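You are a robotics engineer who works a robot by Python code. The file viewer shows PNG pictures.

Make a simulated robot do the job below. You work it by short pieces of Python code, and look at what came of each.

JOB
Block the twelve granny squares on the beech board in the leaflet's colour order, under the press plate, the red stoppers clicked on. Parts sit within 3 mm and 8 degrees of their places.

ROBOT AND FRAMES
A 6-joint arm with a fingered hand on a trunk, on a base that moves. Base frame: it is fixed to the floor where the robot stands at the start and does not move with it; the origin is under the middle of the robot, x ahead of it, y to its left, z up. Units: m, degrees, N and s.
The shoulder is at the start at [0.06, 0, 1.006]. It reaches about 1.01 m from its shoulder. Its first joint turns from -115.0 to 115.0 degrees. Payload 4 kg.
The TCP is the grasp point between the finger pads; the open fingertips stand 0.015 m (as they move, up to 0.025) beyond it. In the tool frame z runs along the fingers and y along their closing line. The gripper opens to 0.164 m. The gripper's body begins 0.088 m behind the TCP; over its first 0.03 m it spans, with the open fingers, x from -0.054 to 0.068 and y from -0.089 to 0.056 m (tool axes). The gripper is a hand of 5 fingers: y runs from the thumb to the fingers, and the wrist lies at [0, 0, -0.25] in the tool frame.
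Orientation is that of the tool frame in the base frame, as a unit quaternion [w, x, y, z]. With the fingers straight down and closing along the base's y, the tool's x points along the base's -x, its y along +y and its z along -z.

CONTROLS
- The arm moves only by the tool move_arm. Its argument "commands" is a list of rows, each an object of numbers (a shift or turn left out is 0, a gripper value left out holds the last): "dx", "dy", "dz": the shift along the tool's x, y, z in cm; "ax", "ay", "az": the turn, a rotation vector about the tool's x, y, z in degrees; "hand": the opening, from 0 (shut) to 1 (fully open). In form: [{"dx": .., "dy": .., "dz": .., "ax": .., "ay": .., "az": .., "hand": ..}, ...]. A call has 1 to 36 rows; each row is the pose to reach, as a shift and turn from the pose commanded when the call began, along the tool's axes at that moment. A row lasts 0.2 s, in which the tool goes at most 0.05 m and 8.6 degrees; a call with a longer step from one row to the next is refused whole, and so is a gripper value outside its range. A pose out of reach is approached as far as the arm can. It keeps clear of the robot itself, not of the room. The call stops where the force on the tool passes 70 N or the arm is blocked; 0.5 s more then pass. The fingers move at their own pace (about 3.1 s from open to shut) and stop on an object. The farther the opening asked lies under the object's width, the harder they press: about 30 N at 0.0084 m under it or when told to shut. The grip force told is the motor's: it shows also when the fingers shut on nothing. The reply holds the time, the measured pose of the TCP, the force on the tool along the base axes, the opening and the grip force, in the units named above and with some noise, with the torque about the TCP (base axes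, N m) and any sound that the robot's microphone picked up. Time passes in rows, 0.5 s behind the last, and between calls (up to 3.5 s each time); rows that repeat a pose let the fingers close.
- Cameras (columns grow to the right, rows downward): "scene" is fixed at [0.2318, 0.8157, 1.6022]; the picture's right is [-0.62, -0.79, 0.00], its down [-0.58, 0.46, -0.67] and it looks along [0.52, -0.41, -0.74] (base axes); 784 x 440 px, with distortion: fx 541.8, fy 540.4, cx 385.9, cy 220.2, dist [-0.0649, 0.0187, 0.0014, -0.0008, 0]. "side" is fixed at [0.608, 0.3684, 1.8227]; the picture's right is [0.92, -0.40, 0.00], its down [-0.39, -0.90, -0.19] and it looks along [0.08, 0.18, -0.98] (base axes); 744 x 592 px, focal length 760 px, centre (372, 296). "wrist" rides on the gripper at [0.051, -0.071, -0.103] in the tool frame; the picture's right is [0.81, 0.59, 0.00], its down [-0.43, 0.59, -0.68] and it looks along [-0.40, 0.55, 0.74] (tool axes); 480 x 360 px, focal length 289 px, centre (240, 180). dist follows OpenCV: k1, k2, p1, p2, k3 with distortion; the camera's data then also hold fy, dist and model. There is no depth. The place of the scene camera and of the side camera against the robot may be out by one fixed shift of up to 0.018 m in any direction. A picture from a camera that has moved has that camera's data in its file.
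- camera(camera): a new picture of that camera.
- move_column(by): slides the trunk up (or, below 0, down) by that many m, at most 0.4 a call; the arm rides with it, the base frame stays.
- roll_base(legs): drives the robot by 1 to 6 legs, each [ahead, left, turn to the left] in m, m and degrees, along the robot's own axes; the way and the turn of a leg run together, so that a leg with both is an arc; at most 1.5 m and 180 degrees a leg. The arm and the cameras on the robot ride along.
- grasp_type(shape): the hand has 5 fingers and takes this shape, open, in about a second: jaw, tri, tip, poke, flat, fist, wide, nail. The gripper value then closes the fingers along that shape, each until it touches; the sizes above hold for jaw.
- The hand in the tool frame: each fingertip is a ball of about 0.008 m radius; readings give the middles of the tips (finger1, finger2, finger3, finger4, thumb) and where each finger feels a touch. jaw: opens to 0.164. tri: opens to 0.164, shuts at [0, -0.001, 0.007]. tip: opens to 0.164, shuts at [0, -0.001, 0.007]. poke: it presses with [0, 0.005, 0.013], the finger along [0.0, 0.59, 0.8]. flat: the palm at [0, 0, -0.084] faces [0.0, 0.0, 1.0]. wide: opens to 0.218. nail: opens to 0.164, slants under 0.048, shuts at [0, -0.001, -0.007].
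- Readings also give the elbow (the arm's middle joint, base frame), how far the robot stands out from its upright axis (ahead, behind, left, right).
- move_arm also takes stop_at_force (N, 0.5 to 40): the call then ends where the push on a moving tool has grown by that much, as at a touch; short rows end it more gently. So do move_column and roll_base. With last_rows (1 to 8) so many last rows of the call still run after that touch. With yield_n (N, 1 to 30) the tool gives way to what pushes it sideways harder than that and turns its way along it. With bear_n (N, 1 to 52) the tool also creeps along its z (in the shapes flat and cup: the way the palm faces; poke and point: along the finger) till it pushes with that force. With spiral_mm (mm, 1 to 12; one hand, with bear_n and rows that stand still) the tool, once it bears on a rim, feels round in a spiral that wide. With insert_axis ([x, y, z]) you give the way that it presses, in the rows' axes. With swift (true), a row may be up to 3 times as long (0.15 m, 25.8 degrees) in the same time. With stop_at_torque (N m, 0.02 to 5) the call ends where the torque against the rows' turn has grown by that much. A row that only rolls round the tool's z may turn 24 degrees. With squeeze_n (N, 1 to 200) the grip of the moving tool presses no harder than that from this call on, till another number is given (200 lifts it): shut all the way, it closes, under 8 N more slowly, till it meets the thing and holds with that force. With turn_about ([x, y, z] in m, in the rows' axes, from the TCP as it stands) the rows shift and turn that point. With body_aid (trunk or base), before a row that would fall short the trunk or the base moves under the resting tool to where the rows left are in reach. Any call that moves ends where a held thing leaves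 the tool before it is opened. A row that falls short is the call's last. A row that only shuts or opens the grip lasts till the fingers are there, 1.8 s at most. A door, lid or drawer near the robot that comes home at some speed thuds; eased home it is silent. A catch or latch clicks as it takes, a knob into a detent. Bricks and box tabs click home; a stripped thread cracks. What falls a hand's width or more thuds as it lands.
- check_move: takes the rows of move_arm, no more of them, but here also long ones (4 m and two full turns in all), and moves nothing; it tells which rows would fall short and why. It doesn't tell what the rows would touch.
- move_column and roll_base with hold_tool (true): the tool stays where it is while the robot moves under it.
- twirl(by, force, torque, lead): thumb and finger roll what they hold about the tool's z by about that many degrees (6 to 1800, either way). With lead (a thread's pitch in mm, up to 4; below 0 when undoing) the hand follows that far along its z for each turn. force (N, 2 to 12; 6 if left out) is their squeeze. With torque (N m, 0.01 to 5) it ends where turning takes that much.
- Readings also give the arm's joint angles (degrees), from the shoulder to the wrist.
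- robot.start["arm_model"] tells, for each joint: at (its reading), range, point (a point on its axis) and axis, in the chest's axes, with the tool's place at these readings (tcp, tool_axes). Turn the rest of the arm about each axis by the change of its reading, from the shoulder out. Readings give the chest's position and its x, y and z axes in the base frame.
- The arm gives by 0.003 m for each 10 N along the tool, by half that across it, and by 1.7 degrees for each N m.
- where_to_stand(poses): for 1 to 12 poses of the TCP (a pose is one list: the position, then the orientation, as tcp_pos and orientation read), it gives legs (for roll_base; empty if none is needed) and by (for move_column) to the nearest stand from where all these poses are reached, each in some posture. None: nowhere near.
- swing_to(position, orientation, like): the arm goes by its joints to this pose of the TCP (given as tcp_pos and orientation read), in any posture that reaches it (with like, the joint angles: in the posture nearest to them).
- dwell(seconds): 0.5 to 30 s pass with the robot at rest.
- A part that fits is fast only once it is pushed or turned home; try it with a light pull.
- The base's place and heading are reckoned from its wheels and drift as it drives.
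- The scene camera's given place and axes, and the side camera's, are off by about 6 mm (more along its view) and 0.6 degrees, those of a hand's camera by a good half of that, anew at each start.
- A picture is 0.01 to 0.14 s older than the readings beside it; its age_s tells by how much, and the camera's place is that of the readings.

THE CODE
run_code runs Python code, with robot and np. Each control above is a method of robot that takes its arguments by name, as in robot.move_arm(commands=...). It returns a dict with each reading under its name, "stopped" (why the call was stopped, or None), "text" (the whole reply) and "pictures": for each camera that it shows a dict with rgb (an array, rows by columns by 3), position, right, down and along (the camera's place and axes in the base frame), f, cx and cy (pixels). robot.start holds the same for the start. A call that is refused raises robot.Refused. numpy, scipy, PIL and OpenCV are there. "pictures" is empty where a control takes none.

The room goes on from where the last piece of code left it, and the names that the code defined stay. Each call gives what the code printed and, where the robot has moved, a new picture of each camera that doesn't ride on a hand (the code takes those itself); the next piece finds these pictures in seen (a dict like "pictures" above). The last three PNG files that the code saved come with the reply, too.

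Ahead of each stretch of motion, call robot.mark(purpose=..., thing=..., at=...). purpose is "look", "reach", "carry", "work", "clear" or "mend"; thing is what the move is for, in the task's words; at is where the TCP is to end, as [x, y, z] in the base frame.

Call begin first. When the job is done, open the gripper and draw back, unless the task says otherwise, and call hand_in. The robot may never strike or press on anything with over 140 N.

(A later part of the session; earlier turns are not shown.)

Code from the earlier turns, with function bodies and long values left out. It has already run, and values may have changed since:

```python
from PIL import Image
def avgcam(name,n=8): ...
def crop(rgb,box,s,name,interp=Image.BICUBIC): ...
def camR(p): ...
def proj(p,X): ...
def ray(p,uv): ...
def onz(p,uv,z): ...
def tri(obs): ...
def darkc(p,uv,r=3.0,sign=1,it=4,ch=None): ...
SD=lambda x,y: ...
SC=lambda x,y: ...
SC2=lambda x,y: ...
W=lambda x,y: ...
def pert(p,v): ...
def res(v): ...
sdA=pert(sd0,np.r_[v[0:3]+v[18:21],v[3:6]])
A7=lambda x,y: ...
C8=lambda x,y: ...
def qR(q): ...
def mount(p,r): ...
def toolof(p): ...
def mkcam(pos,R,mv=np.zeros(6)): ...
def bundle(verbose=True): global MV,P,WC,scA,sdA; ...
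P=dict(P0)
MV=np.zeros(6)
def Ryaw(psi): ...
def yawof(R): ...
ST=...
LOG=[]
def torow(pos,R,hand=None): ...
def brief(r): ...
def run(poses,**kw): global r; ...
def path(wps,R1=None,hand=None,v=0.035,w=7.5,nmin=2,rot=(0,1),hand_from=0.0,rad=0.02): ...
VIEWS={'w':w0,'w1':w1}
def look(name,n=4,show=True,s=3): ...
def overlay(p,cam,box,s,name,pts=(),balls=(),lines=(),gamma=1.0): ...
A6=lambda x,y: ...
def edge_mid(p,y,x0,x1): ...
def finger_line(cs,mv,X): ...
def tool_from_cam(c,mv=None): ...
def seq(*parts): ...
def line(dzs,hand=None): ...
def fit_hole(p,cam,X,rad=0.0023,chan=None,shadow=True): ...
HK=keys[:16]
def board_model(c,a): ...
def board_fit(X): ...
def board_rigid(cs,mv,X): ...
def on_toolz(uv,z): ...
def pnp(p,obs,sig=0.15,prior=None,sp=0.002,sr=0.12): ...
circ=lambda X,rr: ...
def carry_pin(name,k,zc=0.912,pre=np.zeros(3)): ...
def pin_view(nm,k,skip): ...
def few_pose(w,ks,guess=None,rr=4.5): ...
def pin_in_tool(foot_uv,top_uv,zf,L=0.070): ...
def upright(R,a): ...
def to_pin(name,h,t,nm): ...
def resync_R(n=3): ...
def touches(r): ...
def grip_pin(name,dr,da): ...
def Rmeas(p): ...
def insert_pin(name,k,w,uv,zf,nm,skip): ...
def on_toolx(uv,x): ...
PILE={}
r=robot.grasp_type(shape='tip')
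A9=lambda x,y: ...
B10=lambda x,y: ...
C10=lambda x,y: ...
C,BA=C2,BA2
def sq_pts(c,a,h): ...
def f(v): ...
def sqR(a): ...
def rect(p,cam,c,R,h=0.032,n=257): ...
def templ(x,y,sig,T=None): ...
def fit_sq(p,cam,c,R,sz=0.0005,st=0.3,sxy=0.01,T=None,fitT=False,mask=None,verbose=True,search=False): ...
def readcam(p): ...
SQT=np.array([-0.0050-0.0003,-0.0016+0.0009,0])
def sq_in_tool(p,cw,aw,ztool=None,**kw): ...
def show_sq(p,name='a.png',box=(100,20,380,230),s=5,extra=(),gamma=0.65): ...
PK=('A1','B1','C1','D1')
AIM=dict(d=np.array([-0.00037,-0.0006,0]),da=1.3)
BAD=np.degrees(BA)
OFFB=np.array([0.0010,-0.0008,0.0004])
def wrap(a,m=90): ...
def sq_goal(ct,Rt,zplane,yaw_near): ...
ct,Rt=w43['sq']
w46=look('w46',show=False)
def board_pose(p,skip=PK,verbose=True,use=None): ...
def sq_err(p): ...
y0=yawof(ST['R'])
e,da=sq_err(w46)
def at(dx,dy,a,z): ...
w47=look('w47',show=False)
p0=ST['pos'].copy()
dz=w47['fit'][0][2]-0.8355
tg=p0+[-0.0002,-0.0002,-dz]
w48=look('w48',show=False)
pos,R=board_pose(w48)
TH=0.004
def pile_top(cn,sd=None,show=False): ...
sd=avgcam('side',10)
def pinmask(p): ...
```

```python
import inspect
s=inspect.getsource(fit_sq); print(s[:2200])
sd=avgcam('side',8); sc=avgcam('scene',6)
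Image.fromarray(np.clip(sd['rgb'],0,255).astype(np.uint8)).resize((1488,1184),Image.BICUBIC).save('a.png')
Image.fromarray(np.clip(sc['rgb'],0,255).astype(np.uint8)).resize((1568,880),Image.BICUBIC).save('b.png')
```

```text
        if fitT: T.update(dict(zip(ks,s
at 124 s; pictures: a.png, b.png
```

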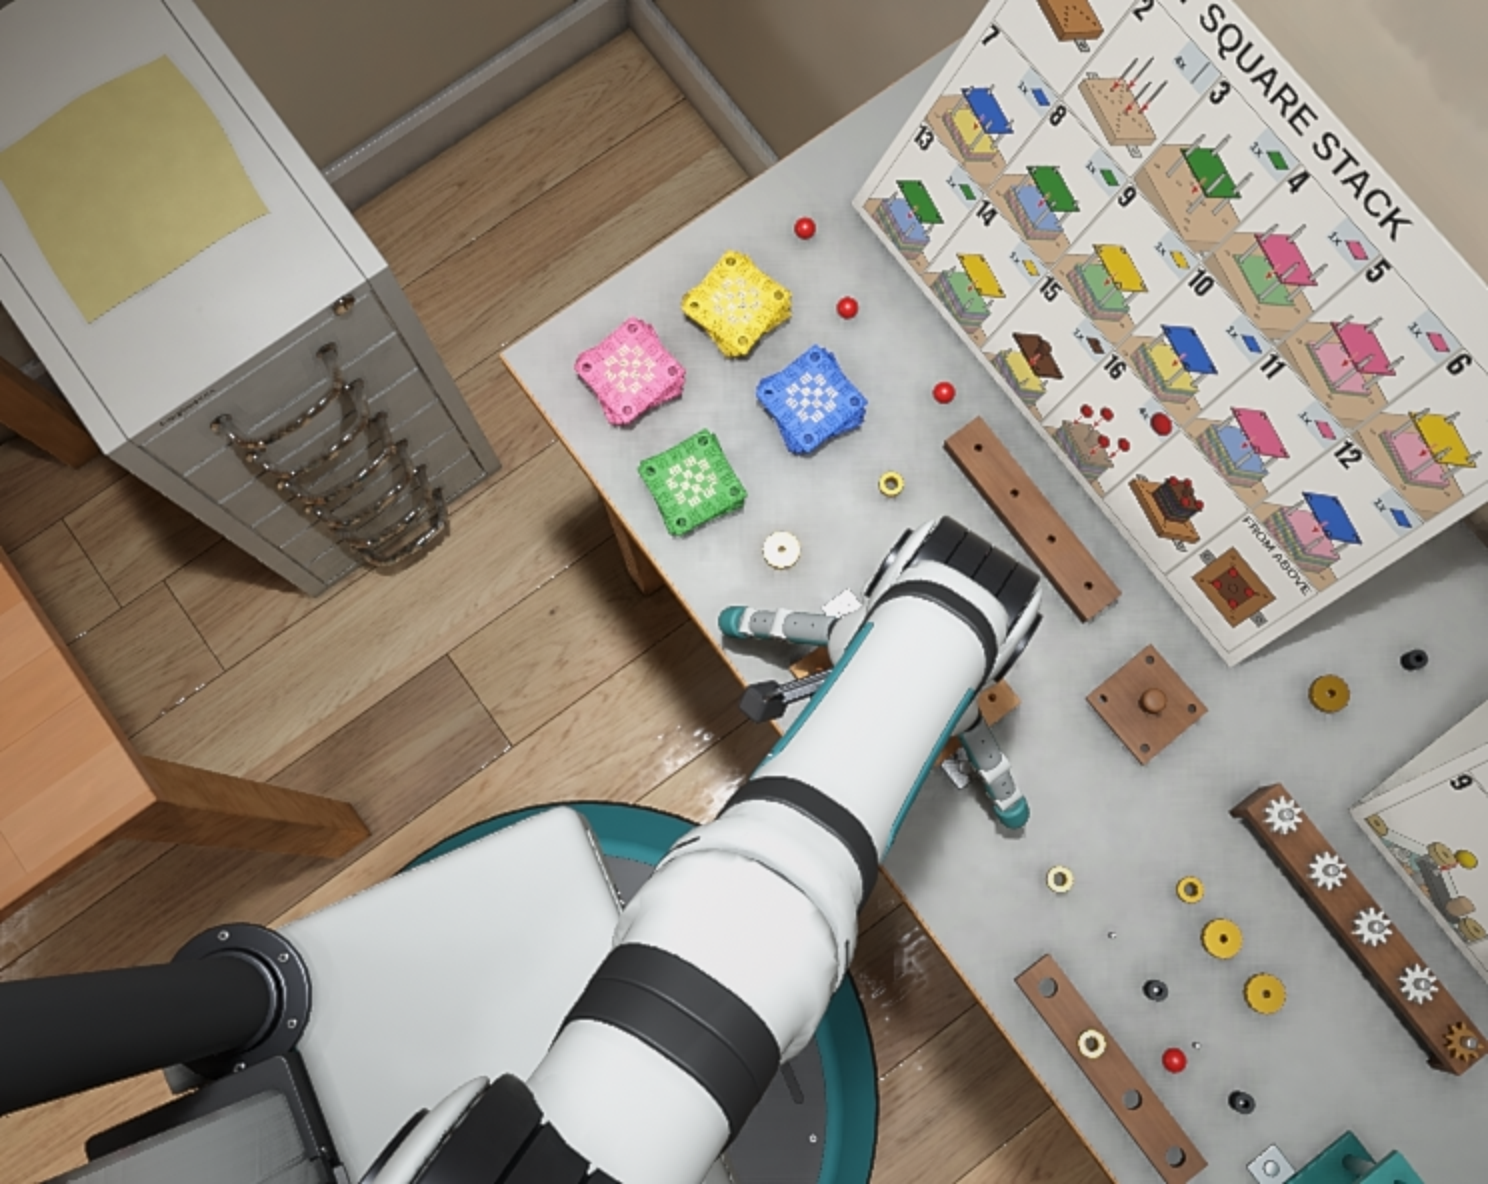

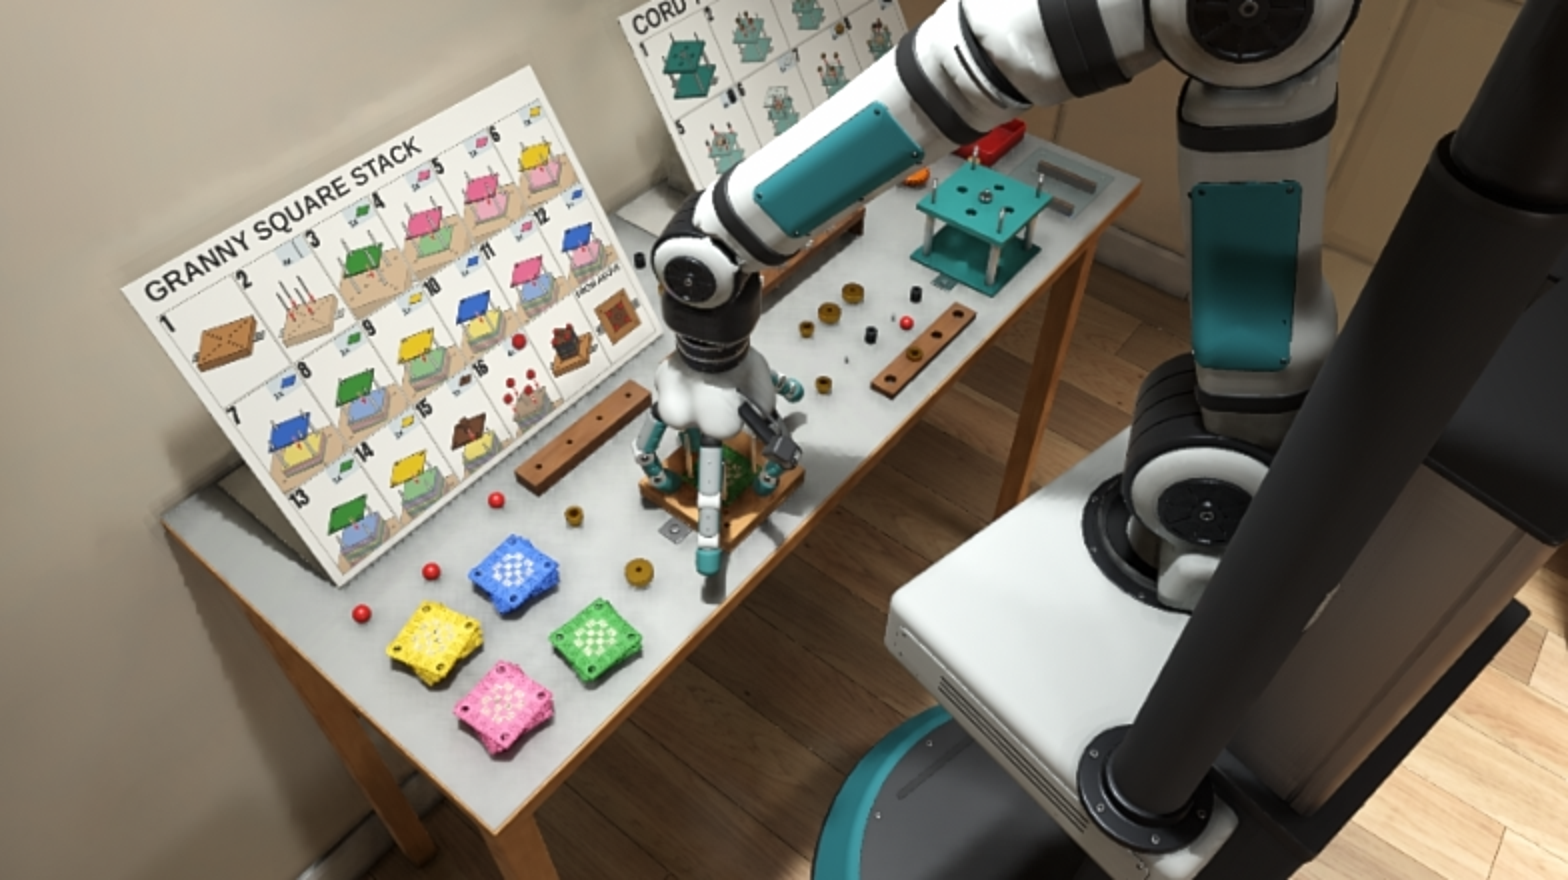

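```python
for st,rr in LOG[-22:]:
    ft=np.array(rr['fingertips'])
    print(round(rr['time'],1) if 'time' in rr else '', 'hand',st['hand'],'open',rr.get('opening'),'z',round(rr['tcp_pos'][2],4),'f1',ft[0],'f4',ft[3],'f2',ft[1],'th',ft[4], rr.get('grip_force'))
print(LOG[-1][1].keys()); print(LOG[-1][1]['text'])
```

```text
73.7 hand 0.0 open None z 0.8732 f1 [ 0.0054 -0.0014  0.0097] f4 [-0.0081 -0.0023  0.0093] f2 [0.0033 0.0068 0.01  ] th [ 0.0004 -0.0065  0.0073] None
77.6 hand 0.0 open None z 0.8881 f1 [ 0.0051 -0.0009  0.0095] f4 [-0.0089 -0.0035  0.0103] f2 [0.0012 0.0062 0.0104] th [-0.0002 -0.0072  0.0082] None
81.1 hand 0.0 open None z 0.87 f1 [0.0048 0.0001 0.0106] f4 [-0.0089 -0.0035  0.0103] f2 [0.001  0.0073 0.0101] th [-0.0009 -0.0058  0.0073] None
82.7 hand 0.125 open None z 0.8699 f1 [ 0.0177 -0.0036  0.0072] f4 [-0.0177 -0.0059  0.0068] f2 [0.0098 0.0155 0.0072] th [ 0.0001 -0.0173  0.0061] None
85.8 hand 0.125 open None z 0.8734 f1 [ 0.0171 -0.0061  0.0077] f4 [-0.0177 -0.0059  0.0068] f2 [0.0105 0.0146 0.0071] th [ 0.0001 -0.0173  0.0061] None
87.7 hand 0.0 open None z 0.8745 f1 [ 0.0069 -0.0014  0.0074] f4 [-0.007  -0.0017  0.0071] f2 [0.0049 0.0055 0.0081] th [ 0.0006 -0.0072  0.0077] None
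91.4 hand 0.0 open None z 0.8895 f1 [ 0.0069 -0.0014  0.0074] f4 [-0.0084 -0.0025  0.0071] f2 [0.0049 0.0055 0.0081] th [ 0.0006 -0.0072  0.0077] None
93.0 hand 0.0 open None z 0.8894 f1 [ 0.0067 -0.0035  0.0069] f4 [-0.008  -0.0027  0.007 ] f2 [0.0048 0.0058 0.0066] th [ 0.0006 -0.0072  0.0077] None
94.8 hand 0.0 open None z 0.8839 f1 [ 0.006  -0.0018  0.0063] f4 [-0.0078 -0.0019  0.0069] f2 [0.0048 0.0058 0.0066] th [ 0.0006 -0.0072  0.0077] None
96.8 hand 0.0 open None z 0.8861 f1 [ 0.0072 -0.0019  0.0068] f4 [-0.0078 -0.0019  0.0069] f2 [0.0057 0.0058 0.007 ] th [-0.0005 -0.0057  0.0087] None
99.6 hand 0.0 open None z 0.8711 f1 [ 0.0073 -0.003   0.0072] f4 [-0.0078 -0.0019  0.0069] f2 [0.0073 0.0046 0.0083] th [-0.0005 -0.0072  0.0078] None
102.3 hand 0.2 open None z 0.9058 f1 [ 0.0226 -0.0086  0.0058] f4 [-0.0228 -0.007   0.0074] f2 [0.0149 0.0195 0.0074] th [ 0.0001 -0.0234  0.0068] None
104.5 hand 0.6 open None z 0.8758 f1 [ 0.0544 -0.0184  0.006 ] f4 [-0.0541 -0.017   0.0065] f2 [0.0344 0.0452 0.0072] th [-0.0003 -0.0568  0.0079] None
107.5 hand 0.42 open None z 0.8486 f1 [ 0.1107 -0.0363 -0.0089] f4 [-0.1134 -0.0366 -0.0108] f2 [0.0253 0.0345 0.0058] th [ 0.0005 -0.046   0.006 ] None
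109.2 hand 0.42 open None z 0.8283 f1 [ 0.1136 -0.037  -0.0112] f4 [-0.1134 -0.0366 -0.0108] f2 [0.0253 0.0345 0.0058] th [-0.0003 -0.0427  0.0073] None
110.5 hand 0.0 open None z 0.8284 f1 [ 0.1067 -0.0348 -0.0065] f4 [-0.1069 -0.0336 -0.0049] f2 [0.0208 0.029  0.006 ] th [ 0.     -0.0354  0.0059] None
111.9 hand 0.0 open None z 0.8607 f1 [ 0.0898 -0.0289  0.0052] f4 [-0.0929 -0.0301  0.0044] f2 [0.0208 0.029  0.006 ] th [ 0.     -0.0354  0.0059] None
114.8 hand 0.0 open None z 0.8985 f1 [ 0.0887 -0.0285  0.0052] f4 [-0.0894 -0.0289  0.0045] f2 [0.0204 0.0293 0.0054] th [ 0.     -0.0354  0.0059] None
117.6 hand 0.0 open None z 0.8793 f1 [ 0.0887 -0.0285  0.0052] f4 [-0.0894 -0.0289  0.0045] f2 [0.0201 0.0289 0.005 ] th [ 0.     -0.0354  0.0059] None
120.0 hand 0.0 open None z 0.8693 f1 [ 0.0887 -0.0285  0.0052] f4 [-0.0894 -0.0289  0.0045] f2 [0.0215 0.0292 0.0056] th [ 0.     -0.0354  0.0059] None
122.2 hand 0.0 open None z 0.8355 f1 [ 0.0887 -0.0285  0.0052] f4 [-0.0894 -0.0289  0.0045] f2 [0.0215 0.0292 0.0056] th [ 0.     -0.0354  0.0059] None
123.7 hand 0.42 open None z 0.8356 f1 [ 0.1104 -0.0362 -0.0074] f4 [-0.109  -0.035  -0.0074] f2 [0.0248 0.0345 0.0057] th [ 0.001  -0.0416  0.0065] None
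dict_keys(['stopped', 'text', 'time', 'tcp_pos', 'orientation', 'force', 'mean force', 'torque', 'width', 'finger_force', 'shape', 'fingertips', 'joint angles', 'elbow', "joints allow a turn about the tool's z of", 'trunk travel left (down, up)', 'robot x, y, heading', 'stands out', 'chest position', 'chest axes'])
time: 123.7
tcp_pos: [0.7484, 0.4554, 0.8356]
orientation: [0.0, 0.487, 0.873, 0.004]
force: [0.3, -0.8, -0.6]
mean force: [-0.01, -0.04, 0.01]
torque: [-0.02, -0.02, 0.0]
width: 0.0685
finger_force: 0.1
shape: tip
fingertips: [[0.1104, -0.0362, -0.0074], [0.0248, 0.0345, 0.0057], [-0.0251, 0.0333, 0.0069], [-0.109, -0.035, -0.0074], [0.001, -0.0416, 0.0065]]
joint angles: [-32.4, 6.9, 0.0, 129.4, 0.3, 43.4, 0.7]
elbow: [0.485, 0.288, 1.3507]
joints allow a turn about the tool's z of: [170.0, -170.0]
trunk travel left (down, up): [-0.534, 0.456]
robot x, y, heading: [0.3586, 0.2457, 0.2]
stands out: [0.469, 0.322, 0.308, 0.308]
chest position: [0.36, 0.2453, 1.0051]
chest axes: [[1.0, 0.0029, -0.0007], [-0.0029, 1.0, -0.0015], [0.0007, 0.0015, 1.0]]
at 124 s; pictures: none, as the robot has not moved
```

```python
for st,rr in LOG:
    if rr['shape'] in('tri','tip'):
        ft=np.array(rr['fingertips'])
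        print(round(rr['time'],1),rr['shape'],'hand',st['hand'],'w',rr['width'],'F',rr['finger_force'],'z',round(rr['tcp_pos'][2],4),'f1',ft[0],'f4',ft[3],'f2',ft[1],'th',ft[4])
print(LOG[-6][1]['text'])
```

```text
8.1 tri hand 0.16 w 0.0266 F 0.0 z 0.9133 f1 [ 0.1117 -0.0355 -0.0101] f4 [-0.1124 -0.0361 -0.0104] f2 [0.0128 0.0156 0.0065] th [-0.0001 -0.0206  0.0071]
9.4 tri hand 0.08 w 0.0139 F 0.1 z 0.8755 f1 [ 0.1117 -0.0355 -0.0101] f4 [-0.1124 -0.0361 -0.0104] f2 [0.0068 0.0103 0.0048] th [-0.0001 -0.0116  0.0046]
11.5 tri hand 0.0 w 0.0007 F 19.9 z 0.8753 f1 [ 0.0939 -0.0311  0.003 ] f4 [-0.0937 -0.0305  0.0028] f2 [0.0048 0.0048 0.0061] th [ 0.0004 -0.0063  0.0051]
14.4 tri hand 0.0 w 0.0007 F 20.0 z 0.9019 f1 [ 0.0885 -0.0287  0.0057] f4 [-0.0887 -0.0291  0.0046] f2 [0.0048 0.0048 0.0061] th [ 0.0004 -0.0063  0.0051]
17.4 tri hand 0.0 w 0.0002 F 19.7 z 0.884 f1 [ 0.0885 -0.0287  0.0057] f4 [-0.0887 -0.0291  0.0046] f2 [0.0042 0.0046 0.0061] th [ 0.0004 -0.0063  0.0051]
19.7 tri hand 0.0 w 0.0003 F 20.0 z 0.8794 f1 [ 0.0885 -0.0287  0.0057] f4 [-0.0887 -0.0291  0.0046] f2 [0.0042 0.0046 0.0061] th [ 0.0004 -0.0063  0.0051]
22.4 tri hand 0.0 w 0.001 F 20.3 z 0.8682 f1 [ 0.0885 -0.0287  0.0057] f4 [-0.0887 -0.0291  0.0046] f2 [0.0055 0.0054 0.006 ] th [ 0.0003 -0.0069  0.0063]
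23.7 tri hand 0.0 w 0.0021 F 20.6 z 0.8651 f1 [ 0.0885 -0.0287  0.0057] f4 [-0.0887 -0.0291  0.0046] f2 [0.0047 0.0045 0.0043] th [-0.0003 -0.007   0.0053]
25.2 tri hand 0.0 w 0.0016 F 19.9 z 0.8686 f1 [ 0.0885 -0.0287  0.0057] f4 [-0.0887 -0.0291  0.0046] f2 [0.0054 0.0035 0.0059] th [ 0.0006 -0.0079  0.0058]
26.9 tri hand 0.0 w 0.0023 F 30.5 z 0.8617 f1 [ 0.0885 -0.0287  0.0057] f4 [-0.0887 -0.0291  0.0046] f2 [0.0049 0.0043 0.0052] th [-0.0007 -0.0058  0.005 ]
28.4 tri hand 0.0 w 0.0019 F 29.9 z 0.8654 f1 [ 0.0885 -0.0287  0.0057] f4 [-0.0887 -0.0291  0.0046] f2 [0.0052 0.004  0.0061] th [-0.0007 -0.0058  0.005 ]
29.5 tri hand 0.0 w 0.0019 F 30.0 z 0.8683 f1 [ 0.0885 -0.0287  0.0057] f4 [-0.0887 -0.0291  0.0046] f2 [0.0052 0.004  0.0061] th [-0.0007 -0.0058  0.005 ]
31.6 tri hand 0.14 w 0.0238 F 0.1 z 0.8654 f1 [ 0.1091 -0.0352 -0.0075] f4 [-0.1088 -0.0353 -0.0068] f2 [0.0115 0.0149 0.0053] th [-0.0003 -0.0204  0.0061]
34.6 tri hand 0.14 w 0.0238 F 0.1 z 0.8732 f1 [ 0.1112 -0.0364 -0.0086] f4 [-0.1114 -0.0367 -0.0098] f2 [0.0115 0.0149 0.0053] th [-0.0003 -0.0204  0.0061]
36.8 tri hand 0.0 w 0.0 F 20.2 z 0.8712 f1 [ 0.0977 -0.0312  0.0016] f4 [-0.0989 -0.0317  0.0012] f2 [0.0042 0.0017 0.0046] th [-0.0001 -0.0052  0.0048]
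38.6 tri hand 0.13 w 0.0194 F 0.0 z 0.8734 f1 [ 0.1099 -0.0359 -0.0079] f4 [-0.1133 -0.0356 -0.0105] f2 [0.0112 0.0142 0.0071] th [-0.0001 -0.0188  0.0073]
39.5 tri hand 0.13 w 0.0196 F 0.1 z 0.8723 f1 [ 0.1111 -0.0364 -0.0094] f4 [-0.113  -0.0375 -0.0107] f2 [0.0112 0.0142 0.0071] th [-0.0001 -0.0188  0.0073]
41.4 tri hand 0.0 w 0.0006 F 18.1 z 0.8727 f1 [ 0.1045 -0.0335 -0.0042] f4 [-0.1073 -0.0348 -0.0063] f2 [0.0047 0.0022 0.0033] th [ 0.0006 -0.0036  0.0037]
42.8 tri hand 0.1 w 0.0161 F 0.1 z 0.9139 f1 [ 0.1122 -0.0365 -0.0108] f4 [-0.1096 -0.0354 -0.009 ] f2 [0.0099 0.013  0.0068] th [-0.0001 -0.0157  0.007 ]
107.5 tip hand 0.42 w 0.0734 F 0.2 z 0.8486 f1 [ 0.1107 -0.0363 -0.0089] f4 [-0.1134 -0.0366 -0.0108] f2 [0.0253 0.0345 0.0058] th [ 0.0005 -0.046   0.006 ]
109.2 tip hand 0.42 w 0.0698 F 0.0 z 0.8283 f1 [ 0.1136 -0.037  -0.0112] f4 [-0.1134 -0.0366 -0.0108] f2 [0.0253 0.0345 0.0058] th [-0.0003 -0.0427  0.0073]
110.5 tip hand 0.0 w 0.0565 F 5.8 z 0.8284 f1 [ 0.1067 -0.0348 -0.0065] f4 [-0.1069 -0.0336 -0.0049] f2 [0.0208 0.029  0.006 ] th [ 0.     -0.0354  0.0059]
111.9 tip hand 0.0 w 0.0564 F 5.8 z 0.8607 f1 [ 0.0898 -0.0289  0.0052] f4 [-0.0929 -0.0301  0.0044] f2 [0.0208 0.029  0.006 ] th [ 0.     -0.0354  0.0059]
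114.8 tip hand 0.0 w 0.0573 F 5.6 z 0.8985 f1 [ 0.0887 -0.0285  0.0052] f4 [-0.0894 -0.0289  0.0045] f2 [0.0204 0.0293 0.0054] th [ 0.     -0.0354  0.0059]
117.6 tip hand 0.0 w 0.0574 F 5.6 z 0.8793 f1 [ 0.0887 -0.0285  0.0052] f4 [-0.0894 -0.0289  0.0045] f2 [0.0201 0.0289 0.005 ] th [ 0.     -0.0354  0.0059]
120.0 tip hand 0.0 w 0.0569 F 6.0 z 0.8693 f1 [ 0.0887 -0.0285  0.0052] f4 [-0.0894 -0.0289  0.0045] f2 [0.0215 0.0292 0.0056] th [ 0.     -0.0354  0.0059]
122.2 tip hand 0.0 w 0.0569 F 6.0 z 0.8355 f1 [ 0.0887 -0.0285  0.0052] f4 [-0.0894 -0.0289  0.0045] f2 [0.0215 0.0292 0.0056] th [ 0.     -0.0354  0.0059]
123.7 tip hand 0.42 w 0.0685 F 0.1 z 0.8356 f1 [ 0.1104 -0.0362 -0.0074] f4 [-0.109  -0.035  -0.0074] f2 [0.0248 0.0345 0.0057] th [ 0.001  -0.0416  0.0065]
time: 111.9
tcp_pos: [0.6711, 0.6394, 0.8607]
orientation: [0.0, 0.466, 0.885, 0.001]
force: [0.3, 0.1, 1.1]
torque: [-0.01, -0.04, 0.02]
width: 0.0564
finger_force: 5.8
shape: tip
fingertips: [[0.0898, -0.0289, 0.0052], [0.0208, 0.029, 0.006], [-0.0207, 0.0296, 0.0057], [-0.0929, -0.0301, 0.0044], [0.0, -0.0354, 0.0059]]
touch: [-, [0.0155, 0.027, 0.007], [-0.0194, 0.0234, 0.007], -, [-0.002, -0.0293, 0.0063]]
joint angles: [-57.3, 15.0, 0.0, 114.2, 0.0, 50.5, 23.0]
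elbow: [0.4883, 0.3519, 1.335]
joints allow a turn about the tool's z of: [150.0, -190.0]
trunk travel left (down, up): [-0.534, 0.456]
robot x, y, heading: [0.3586, 0.2457, 0.2]
stands out: [0.389, 0.322, 0.47, 0.308]
chest position: [0.3598, 0.2465, 1.0052]
chest axes: [[1.0, 0.0029, -0.0005], [-0.0029, 1.0, -0.0022], [0.0005, 0.0022, 1.0]]
at 124 s; pictures: none, as the robot has not moved
```

```python
for st,rr in LOG[-10:]:
    print(round(rr['time'],1),'cmd',np.round(st['pos'],4),round(yawof(st['R']),2),'read',rr['tcp_pos'],rr['stopped'],rr['force'])
print(list(VIEWS.keys())[-8:])
for k in list(VIEWS.keys())[-6:]:
    p=VIEWS[k]; print(k,np.round(p['st']['pos'],4),round(yawof(p['st']['R']),2), np.round(p['sq'][0]*1e3,2) if 'sq' in p else None, np.round((p['fit'][0]-p['st']['pos'])*1e3,2) if 'fit' in p else None)
pile_top('pink',sd); pile_top('green',sd); pile_top('yellow',sd); pile_top('blue',sd)
```

```text
104.5 cmd [0.6741 0.6363 0.875 ] 15.0 read [0.6757, 0.6338, 0.8758] None [-0.5, 0.3, 0.2]
107.5 cmd [0.6734 0.6389 0.8472] 16.44 read [0.6714, 0.639, 0.8486] None [-0.2, 1.0, 0.7]
109.2 cmd [0.672  0.6419 0.8285] 34.52 read [0.672, 0.6405, 0.8283] None [0.4, -0.7, -0.4]
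110.5 cmd [0.672  0.6419 0.8285] 34.52 read [0.6719, 0.6404, 0.8284] None [-0.5, 0.3, -1.1]
111.9 cmd [0.672  0.6419 0.8585] 34.52 read [0.6711, 0.6394, 0.8607] None [0.3, 0.1, 1.1]
114.8 cmd [0.7461 0.4556 0.8984] 32.85 read [0.7472, 0.4559, 0.8985] None [-0.5, -0.1, 0.0]
117.6 cmd [0.7463 0.4562 0.8784] 33.15 read [0.7467, 0.4548, 0.8793] stopped in row 10: the force on the tool changed by as much as was asked; the commanded pose now lies on the row's line, as far along as the tool got [0.0, -0.6, 1.6]
120.0 cmd [0.747  0.4566 0.8675] 31.71 read [0.7496, 0.4551, 0.8693] None [-0.1, 0.2, 0.4]
122.2 cmd [0.7468 0.4564 0.8341] 31.71 read [0.7484, 0.4554, 0.8355] None [0.9, -0.7, -0.4]
123.7 cmd [0.7468 0.4564 0.8341] 31.71 read [0.7484, 0.4554, 0.8356] None [0.3, -0.8, -0.6]
['w41', 'w42', 'w43', 'w44', 'w45', 'w46', 'w47', 'w48']
w43 [0.672  0.6419 0.8285] 34.52 [-5.28 -1.25  7.25] None
w44 [0.672  0.6419 0.8585] 34.52 [-5.35 -0.98  7.63] None
w45 [0.7461 0.4556 0.8984] 32.85 [-5.39 -1.36  6.94] [ 0.76 -1.73 -0.08]
w46 [0.7467 0.4548 0.8793] 33.15 [-5.3  -1.52  6.6 ] [0.39 0.45 1.04]
w47 [0.747  0.4566 0.8675] 31.71 [-5.05 -1.42  7.  ] [ 1.03 -0.99  1.43]
w48 [0.7468 0.4564 0.8341] 31.71 [-6.12 -2.32 13.07] [ 2.06 -0.68  0.91]
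pink top [665.8 725.7 822.8] shift [-0.2 -0.3] yaw 18.8 expected 18.5 misfit 0.26
green top [674.2 635.6 818.8] shift [ 0.  -1.1] yaw 7.6 expected 7.4 misfit 0.19
yellow top [753.6 741.6 822.8] shift [-0.1 -0.8] yaw 29.8 expected 29.1 misfit 0.25
blue top [772.5 656.3 822.8] shift [-0.4 -0.5] yaw 16.4 expected 16.3 misfit 0.19
at 124 s; pictures: none, as the robot has not moved
```

```python
PICKOFF=np.array([0.0002,0.0008,0.0057])
def pick_pose(cn):
    q=PILE[cn]; R=Ryaw(q['a']+18); return q['c']-R@SQT+PICKOFF,R
def go_pile(cn,nm):
    g,R=pick_pose(cn); p0=ST['pos'].copy()
    robot.mark(purpose='reach',thing=cn+' granny square',at=[float(x) for x in g])
    ps=seq(lambda:path([np.r_[p0[:2],0.924],np.r_[g[:2],0.885],g+[0,0,0.012]],R,0.42,v=0.042,rot=(0.25,0.85)),lambda:line([-0.007,-0.0105,-0.012]))
    run(ps); p=look(nm,show=False); q=PILE[cn]
    out=sq_in_tool(p,q['c'],q['a']); show_sq(p,'a.png',box=(60,0,420,270),s=4); return p,out
p,out=go_pile('pink','s2a'); print(r['fingertips'])
```

```text
t 127.2 pos [0.6616, 0.7294, 0.8307] err [-1.8 -1.7  2.2] [ 0.36  0.2  -0.01] F [-0.6, 0.8, -0.1] T [0.0, 0.01, -0.01] w 0.0686 ff 0.1 stop None
   > joints allow a turn about the tool's z of: [140.0, -190.0]
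s2a cam-derived tool - cmd mm [-1.47 -1.85  1.53] deg [0.25 0.17 0.04]
square in tool [-5.68  0.8  10.09] world [665.8 725.3 820.2] yaw 19.02 hand-sq 17.77 lean [-0.1 -0.1] misfit 0.29
[[0.1122, -0.0366, -0.0105], [0.0248, 0.0345, 0.0057], [-0.0251, 0.0333, 0.0069], [-0.1118, -0.0359, -0.0111], [0.001, -0.0416, 0.0065]]
at 127 s; pictures: scene, side, a.png
```

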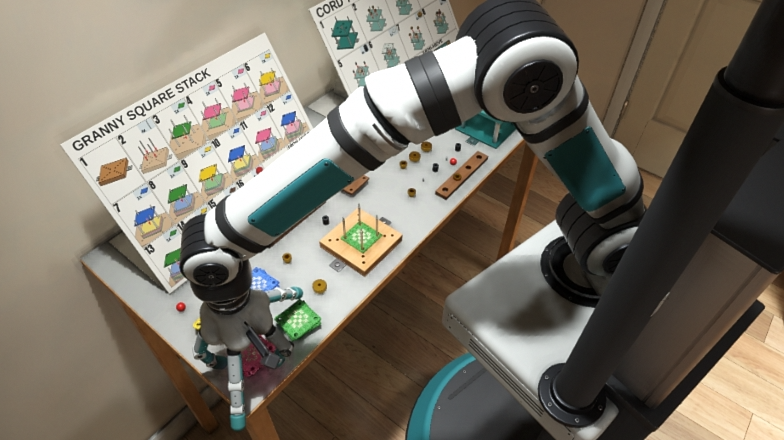

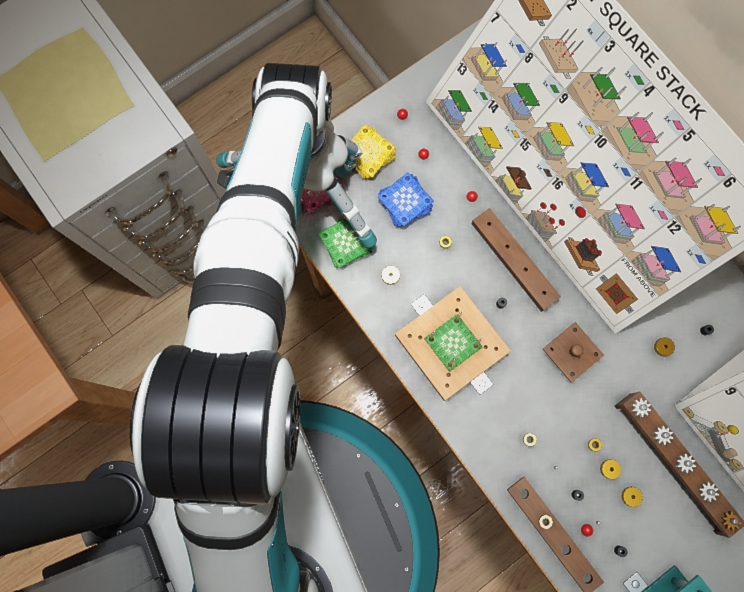

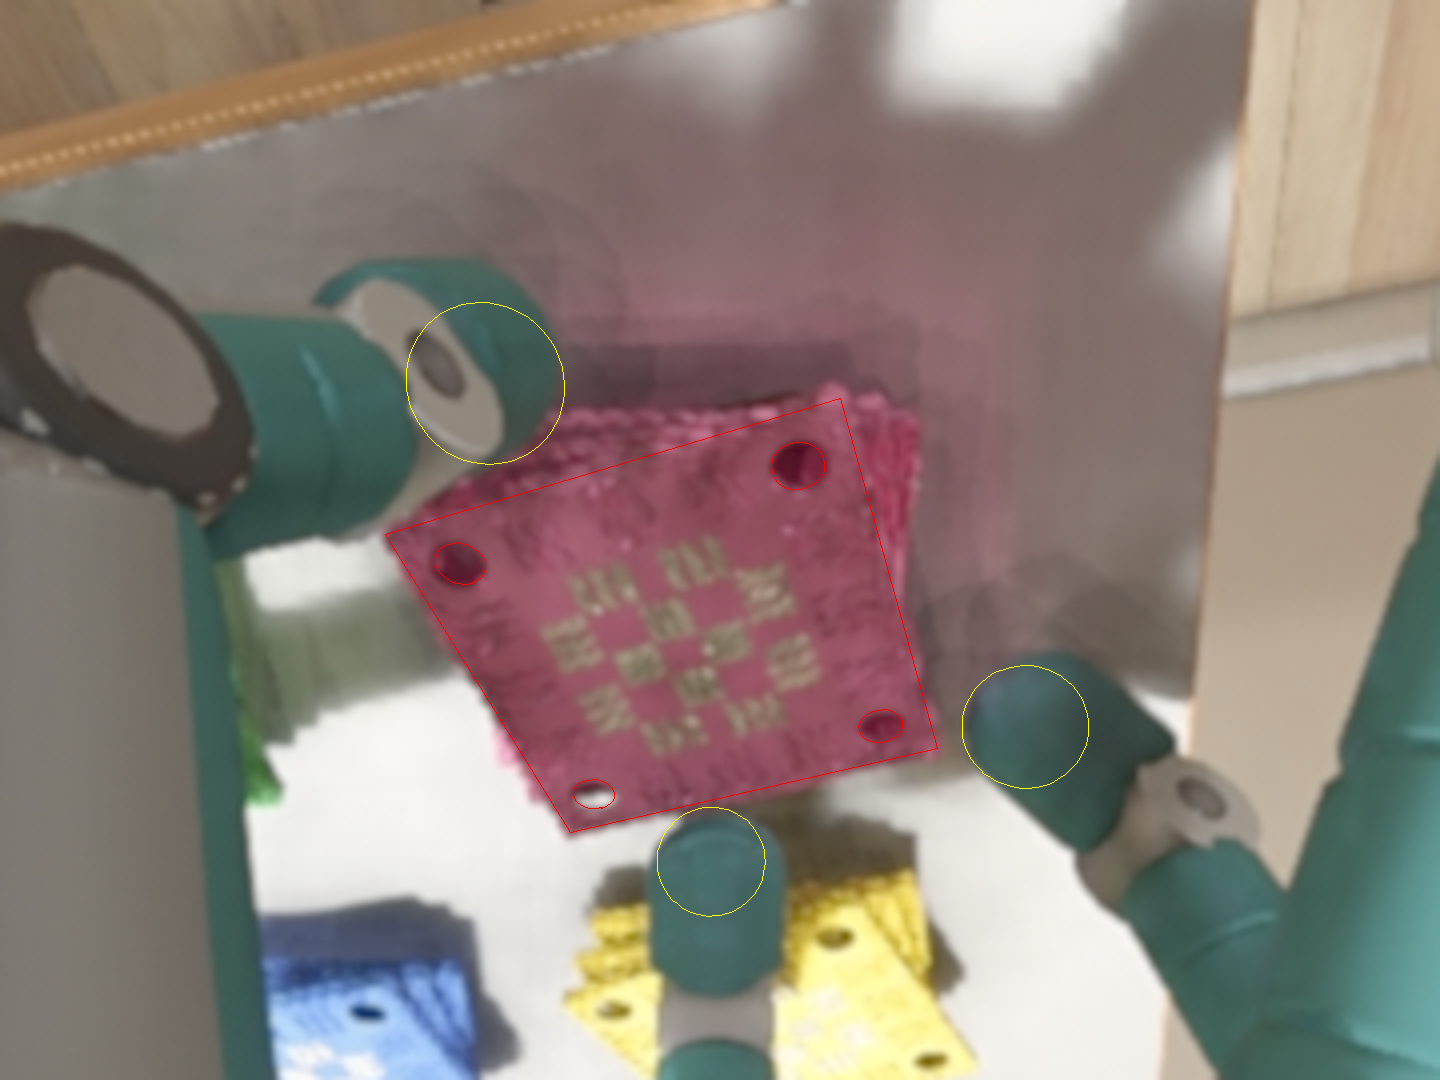

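```python
TGT=np.array([-0.0053,-0.001,0.0073])
ct,Rt,cw,aw=out
g=ST['pos']+ST['R']@(ct-TGT); R=Ryaw(yawof(ST['R']))
robot.mark(purpose='reach',thing='pink granny square',at=[float(x) for x in g])
run([(g,R,0.42),(g,R,0.25),(g,R,0.25)],squeeze_n=6); print(r['fingertips'])
p=look('s2b',show=False); out=sq_in_tool(p,PILE['pink']['c'],PILE['pink']['a']); show_sq(p,'a.png',box=(60,0,420,270),s=4)
```

```text
t 128.7 pos [0.6642, 0.7302, 0.828] err [-0.9 -1.7  2.3] [ 0.36  0.2  -0.01] F [-0.1, -0.2, 0.3] T [0.01, -0.03, 0.02] w 0.0549 ff 6.2 stop None
   > mean force: [0.37, -0.37, 0.47]
   > touch: [-, [0.0142, 0.0263, 0.0068], [-0.02, 0.0237, 0.0067], -, [-0.002, -0.0293, 0.0066]]
   > joints allow a turn about the tool's z of: [140.0, -190.0]
[[0.1027, -0.0328, -0.0031], [0.0198, 0.028, 0.0077], [-0.0224, 0.0289, 0.007], [-0.1027, -0.0329, -0.0034], [0.0004, -0.0347, 0.0055]]
s2b cam-derived tool - cmd mm [-0.8  -2.61  2.04] deg [0.21 0.09 0.03]
square in tool [-5.95 -1.25  7.2 ] world [666.8 724.3 820.6] yaw 17.97 hand-sq 18.82 lean [-0.06 -0.04] misfit 0.31
at 129 s; pictures: scene, side, a.png
```

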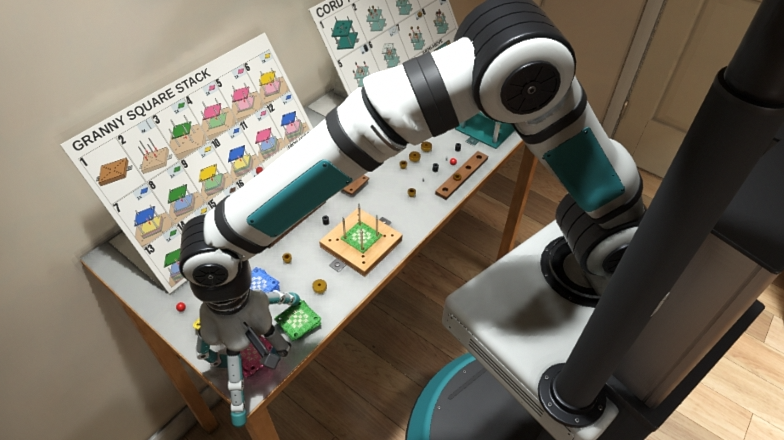

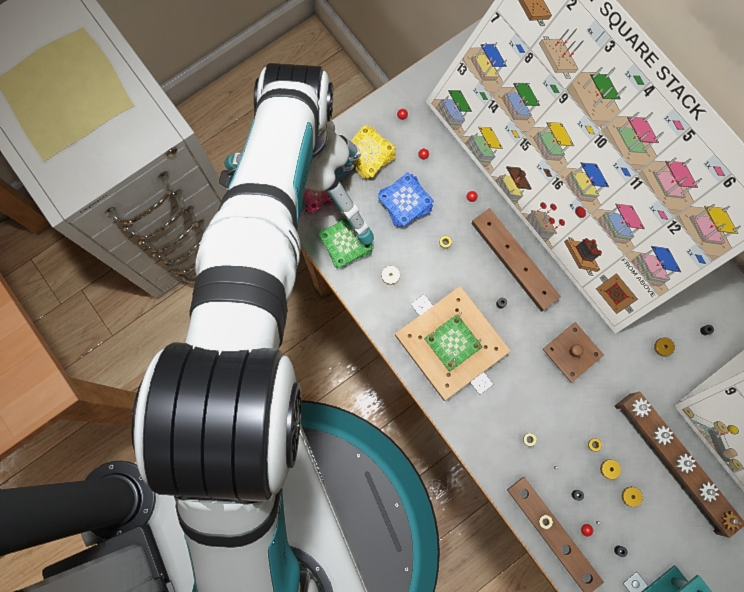

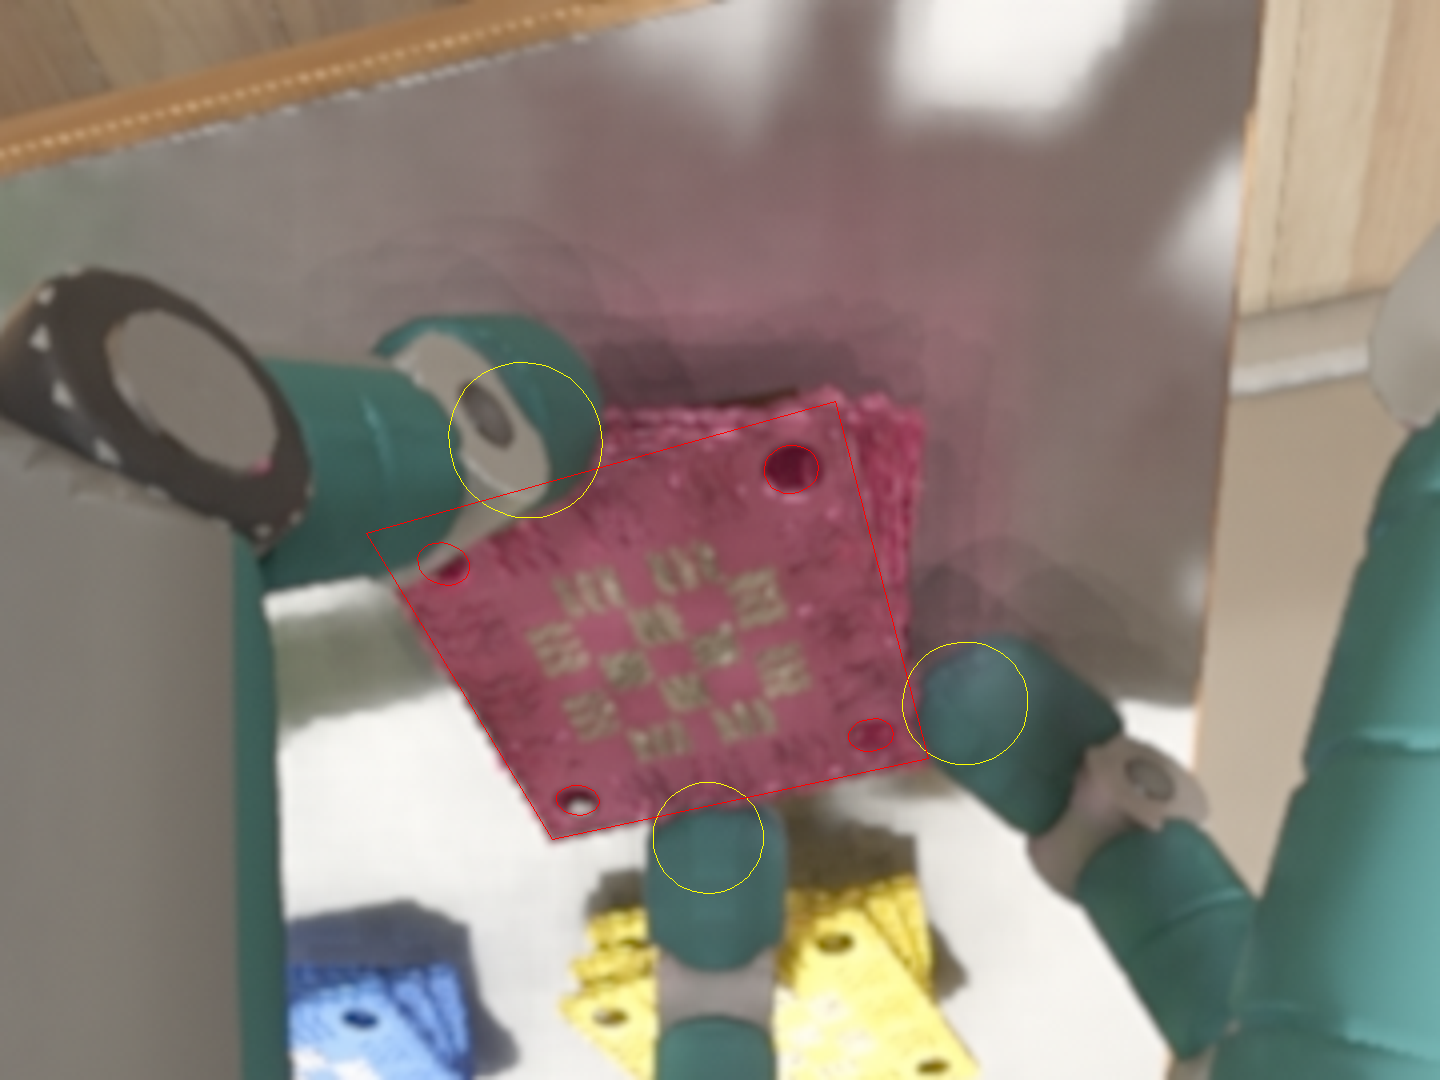

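```python
AIM['d']=np.zeros(3); AIM['da']=0.0
ZH=0.8915
def carry(cn,ct,Rt,nm,pre=(),**kw):
    g,R=sq_goal(ct,Rt,ZH,31); g=g-OFFB; p0=(pre[-1][0] if pre else ST['pos']).copy()
    robot.mark(purpose='carry',thing=cn+' granny square',at=[float(x) for x in g])
    parts=([lambda:list(pre)] if pre else [])+[lambda:line([0.003,0.009,0.018]),lambda:path([np.r_[p0[:2],0.895],np.r_[g[:2]+(p0-g)[:2]*0.15,0.916],g+[0,0,0.006]],R,None,v=0.04,rot=(0.15,0.8),rad=0.03),lambda:line([-0.004,-0.006])]
    run(seq(*parts),**kw); return hoverlook(nm,ct,Rt)
def hoverlook(nm,ct,Rt):
    p=look(nm,show=False); readcam(p); pos,R=p['read']; Rw=R@Rt
    out=sq_in_tool(p,pos+R@ct,np.degrees(np.arctan2(Rw[1,0],Rw[0,0])))
    board_pose(p); sq_err(p)
    pos,R=p['fit']; tips=[R.T@(np.r_[P[k][:2],0.881]-pos) for k in PK]
    show_sq(p,'a.png',box=(60,0,420,270),s=4,extra=tips); return p,out
ct,Rt,cw,aw=out
p,out=carry('pink',ct,Rt,'s2c')
sd=avgcam('side',8); crop(sd['rgb'],(260,90,500,290),5,'b.png')
```

```text
t 132.2 pos [0.7466, 0.4567, 0.8993] err [ 0.4 -0.1  1. ] [ 0.3  -0.17  0.43] F [-0.4, 0.7, 0.6] T [0.0, 0.0, -0.01] w 0.0555 ff 6.0 stop None
   > touch: [-, [0.0144, 0.0259, 0.006], [-0.0204, 0.0235, 0.0061], -, [-0.0024, -0.0305, 0.0061]]
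   > joints allow a turn about the tool's z of: [170.0, -170.0]
s2c cam-derived tool - cmd mm [ 0.97 -0.91 -0.93] deg [ 0.21 -0.26  0.43]
square in tool [-6.19 -1.38  7.02] world [749.  450.3 891.3] yaw 12.56 hand-sq 19.55 lean [-0.34 -0.29] misfit 0.32
board pnp rms 0.15 tool [0.7467  0.45558 0.89901] -cmd [ 0.52 -1.21  0.71] -read [-0.17 -0.71  0.67] rot [ 0.24 -0.21  0.44] ['A2', 'A3', 'C2', 'C3']
square - pins: mm [-0.39 -0.63 72.57] deg -0.29
at 132 s; pictures: scene, side, a.png, b.png
```

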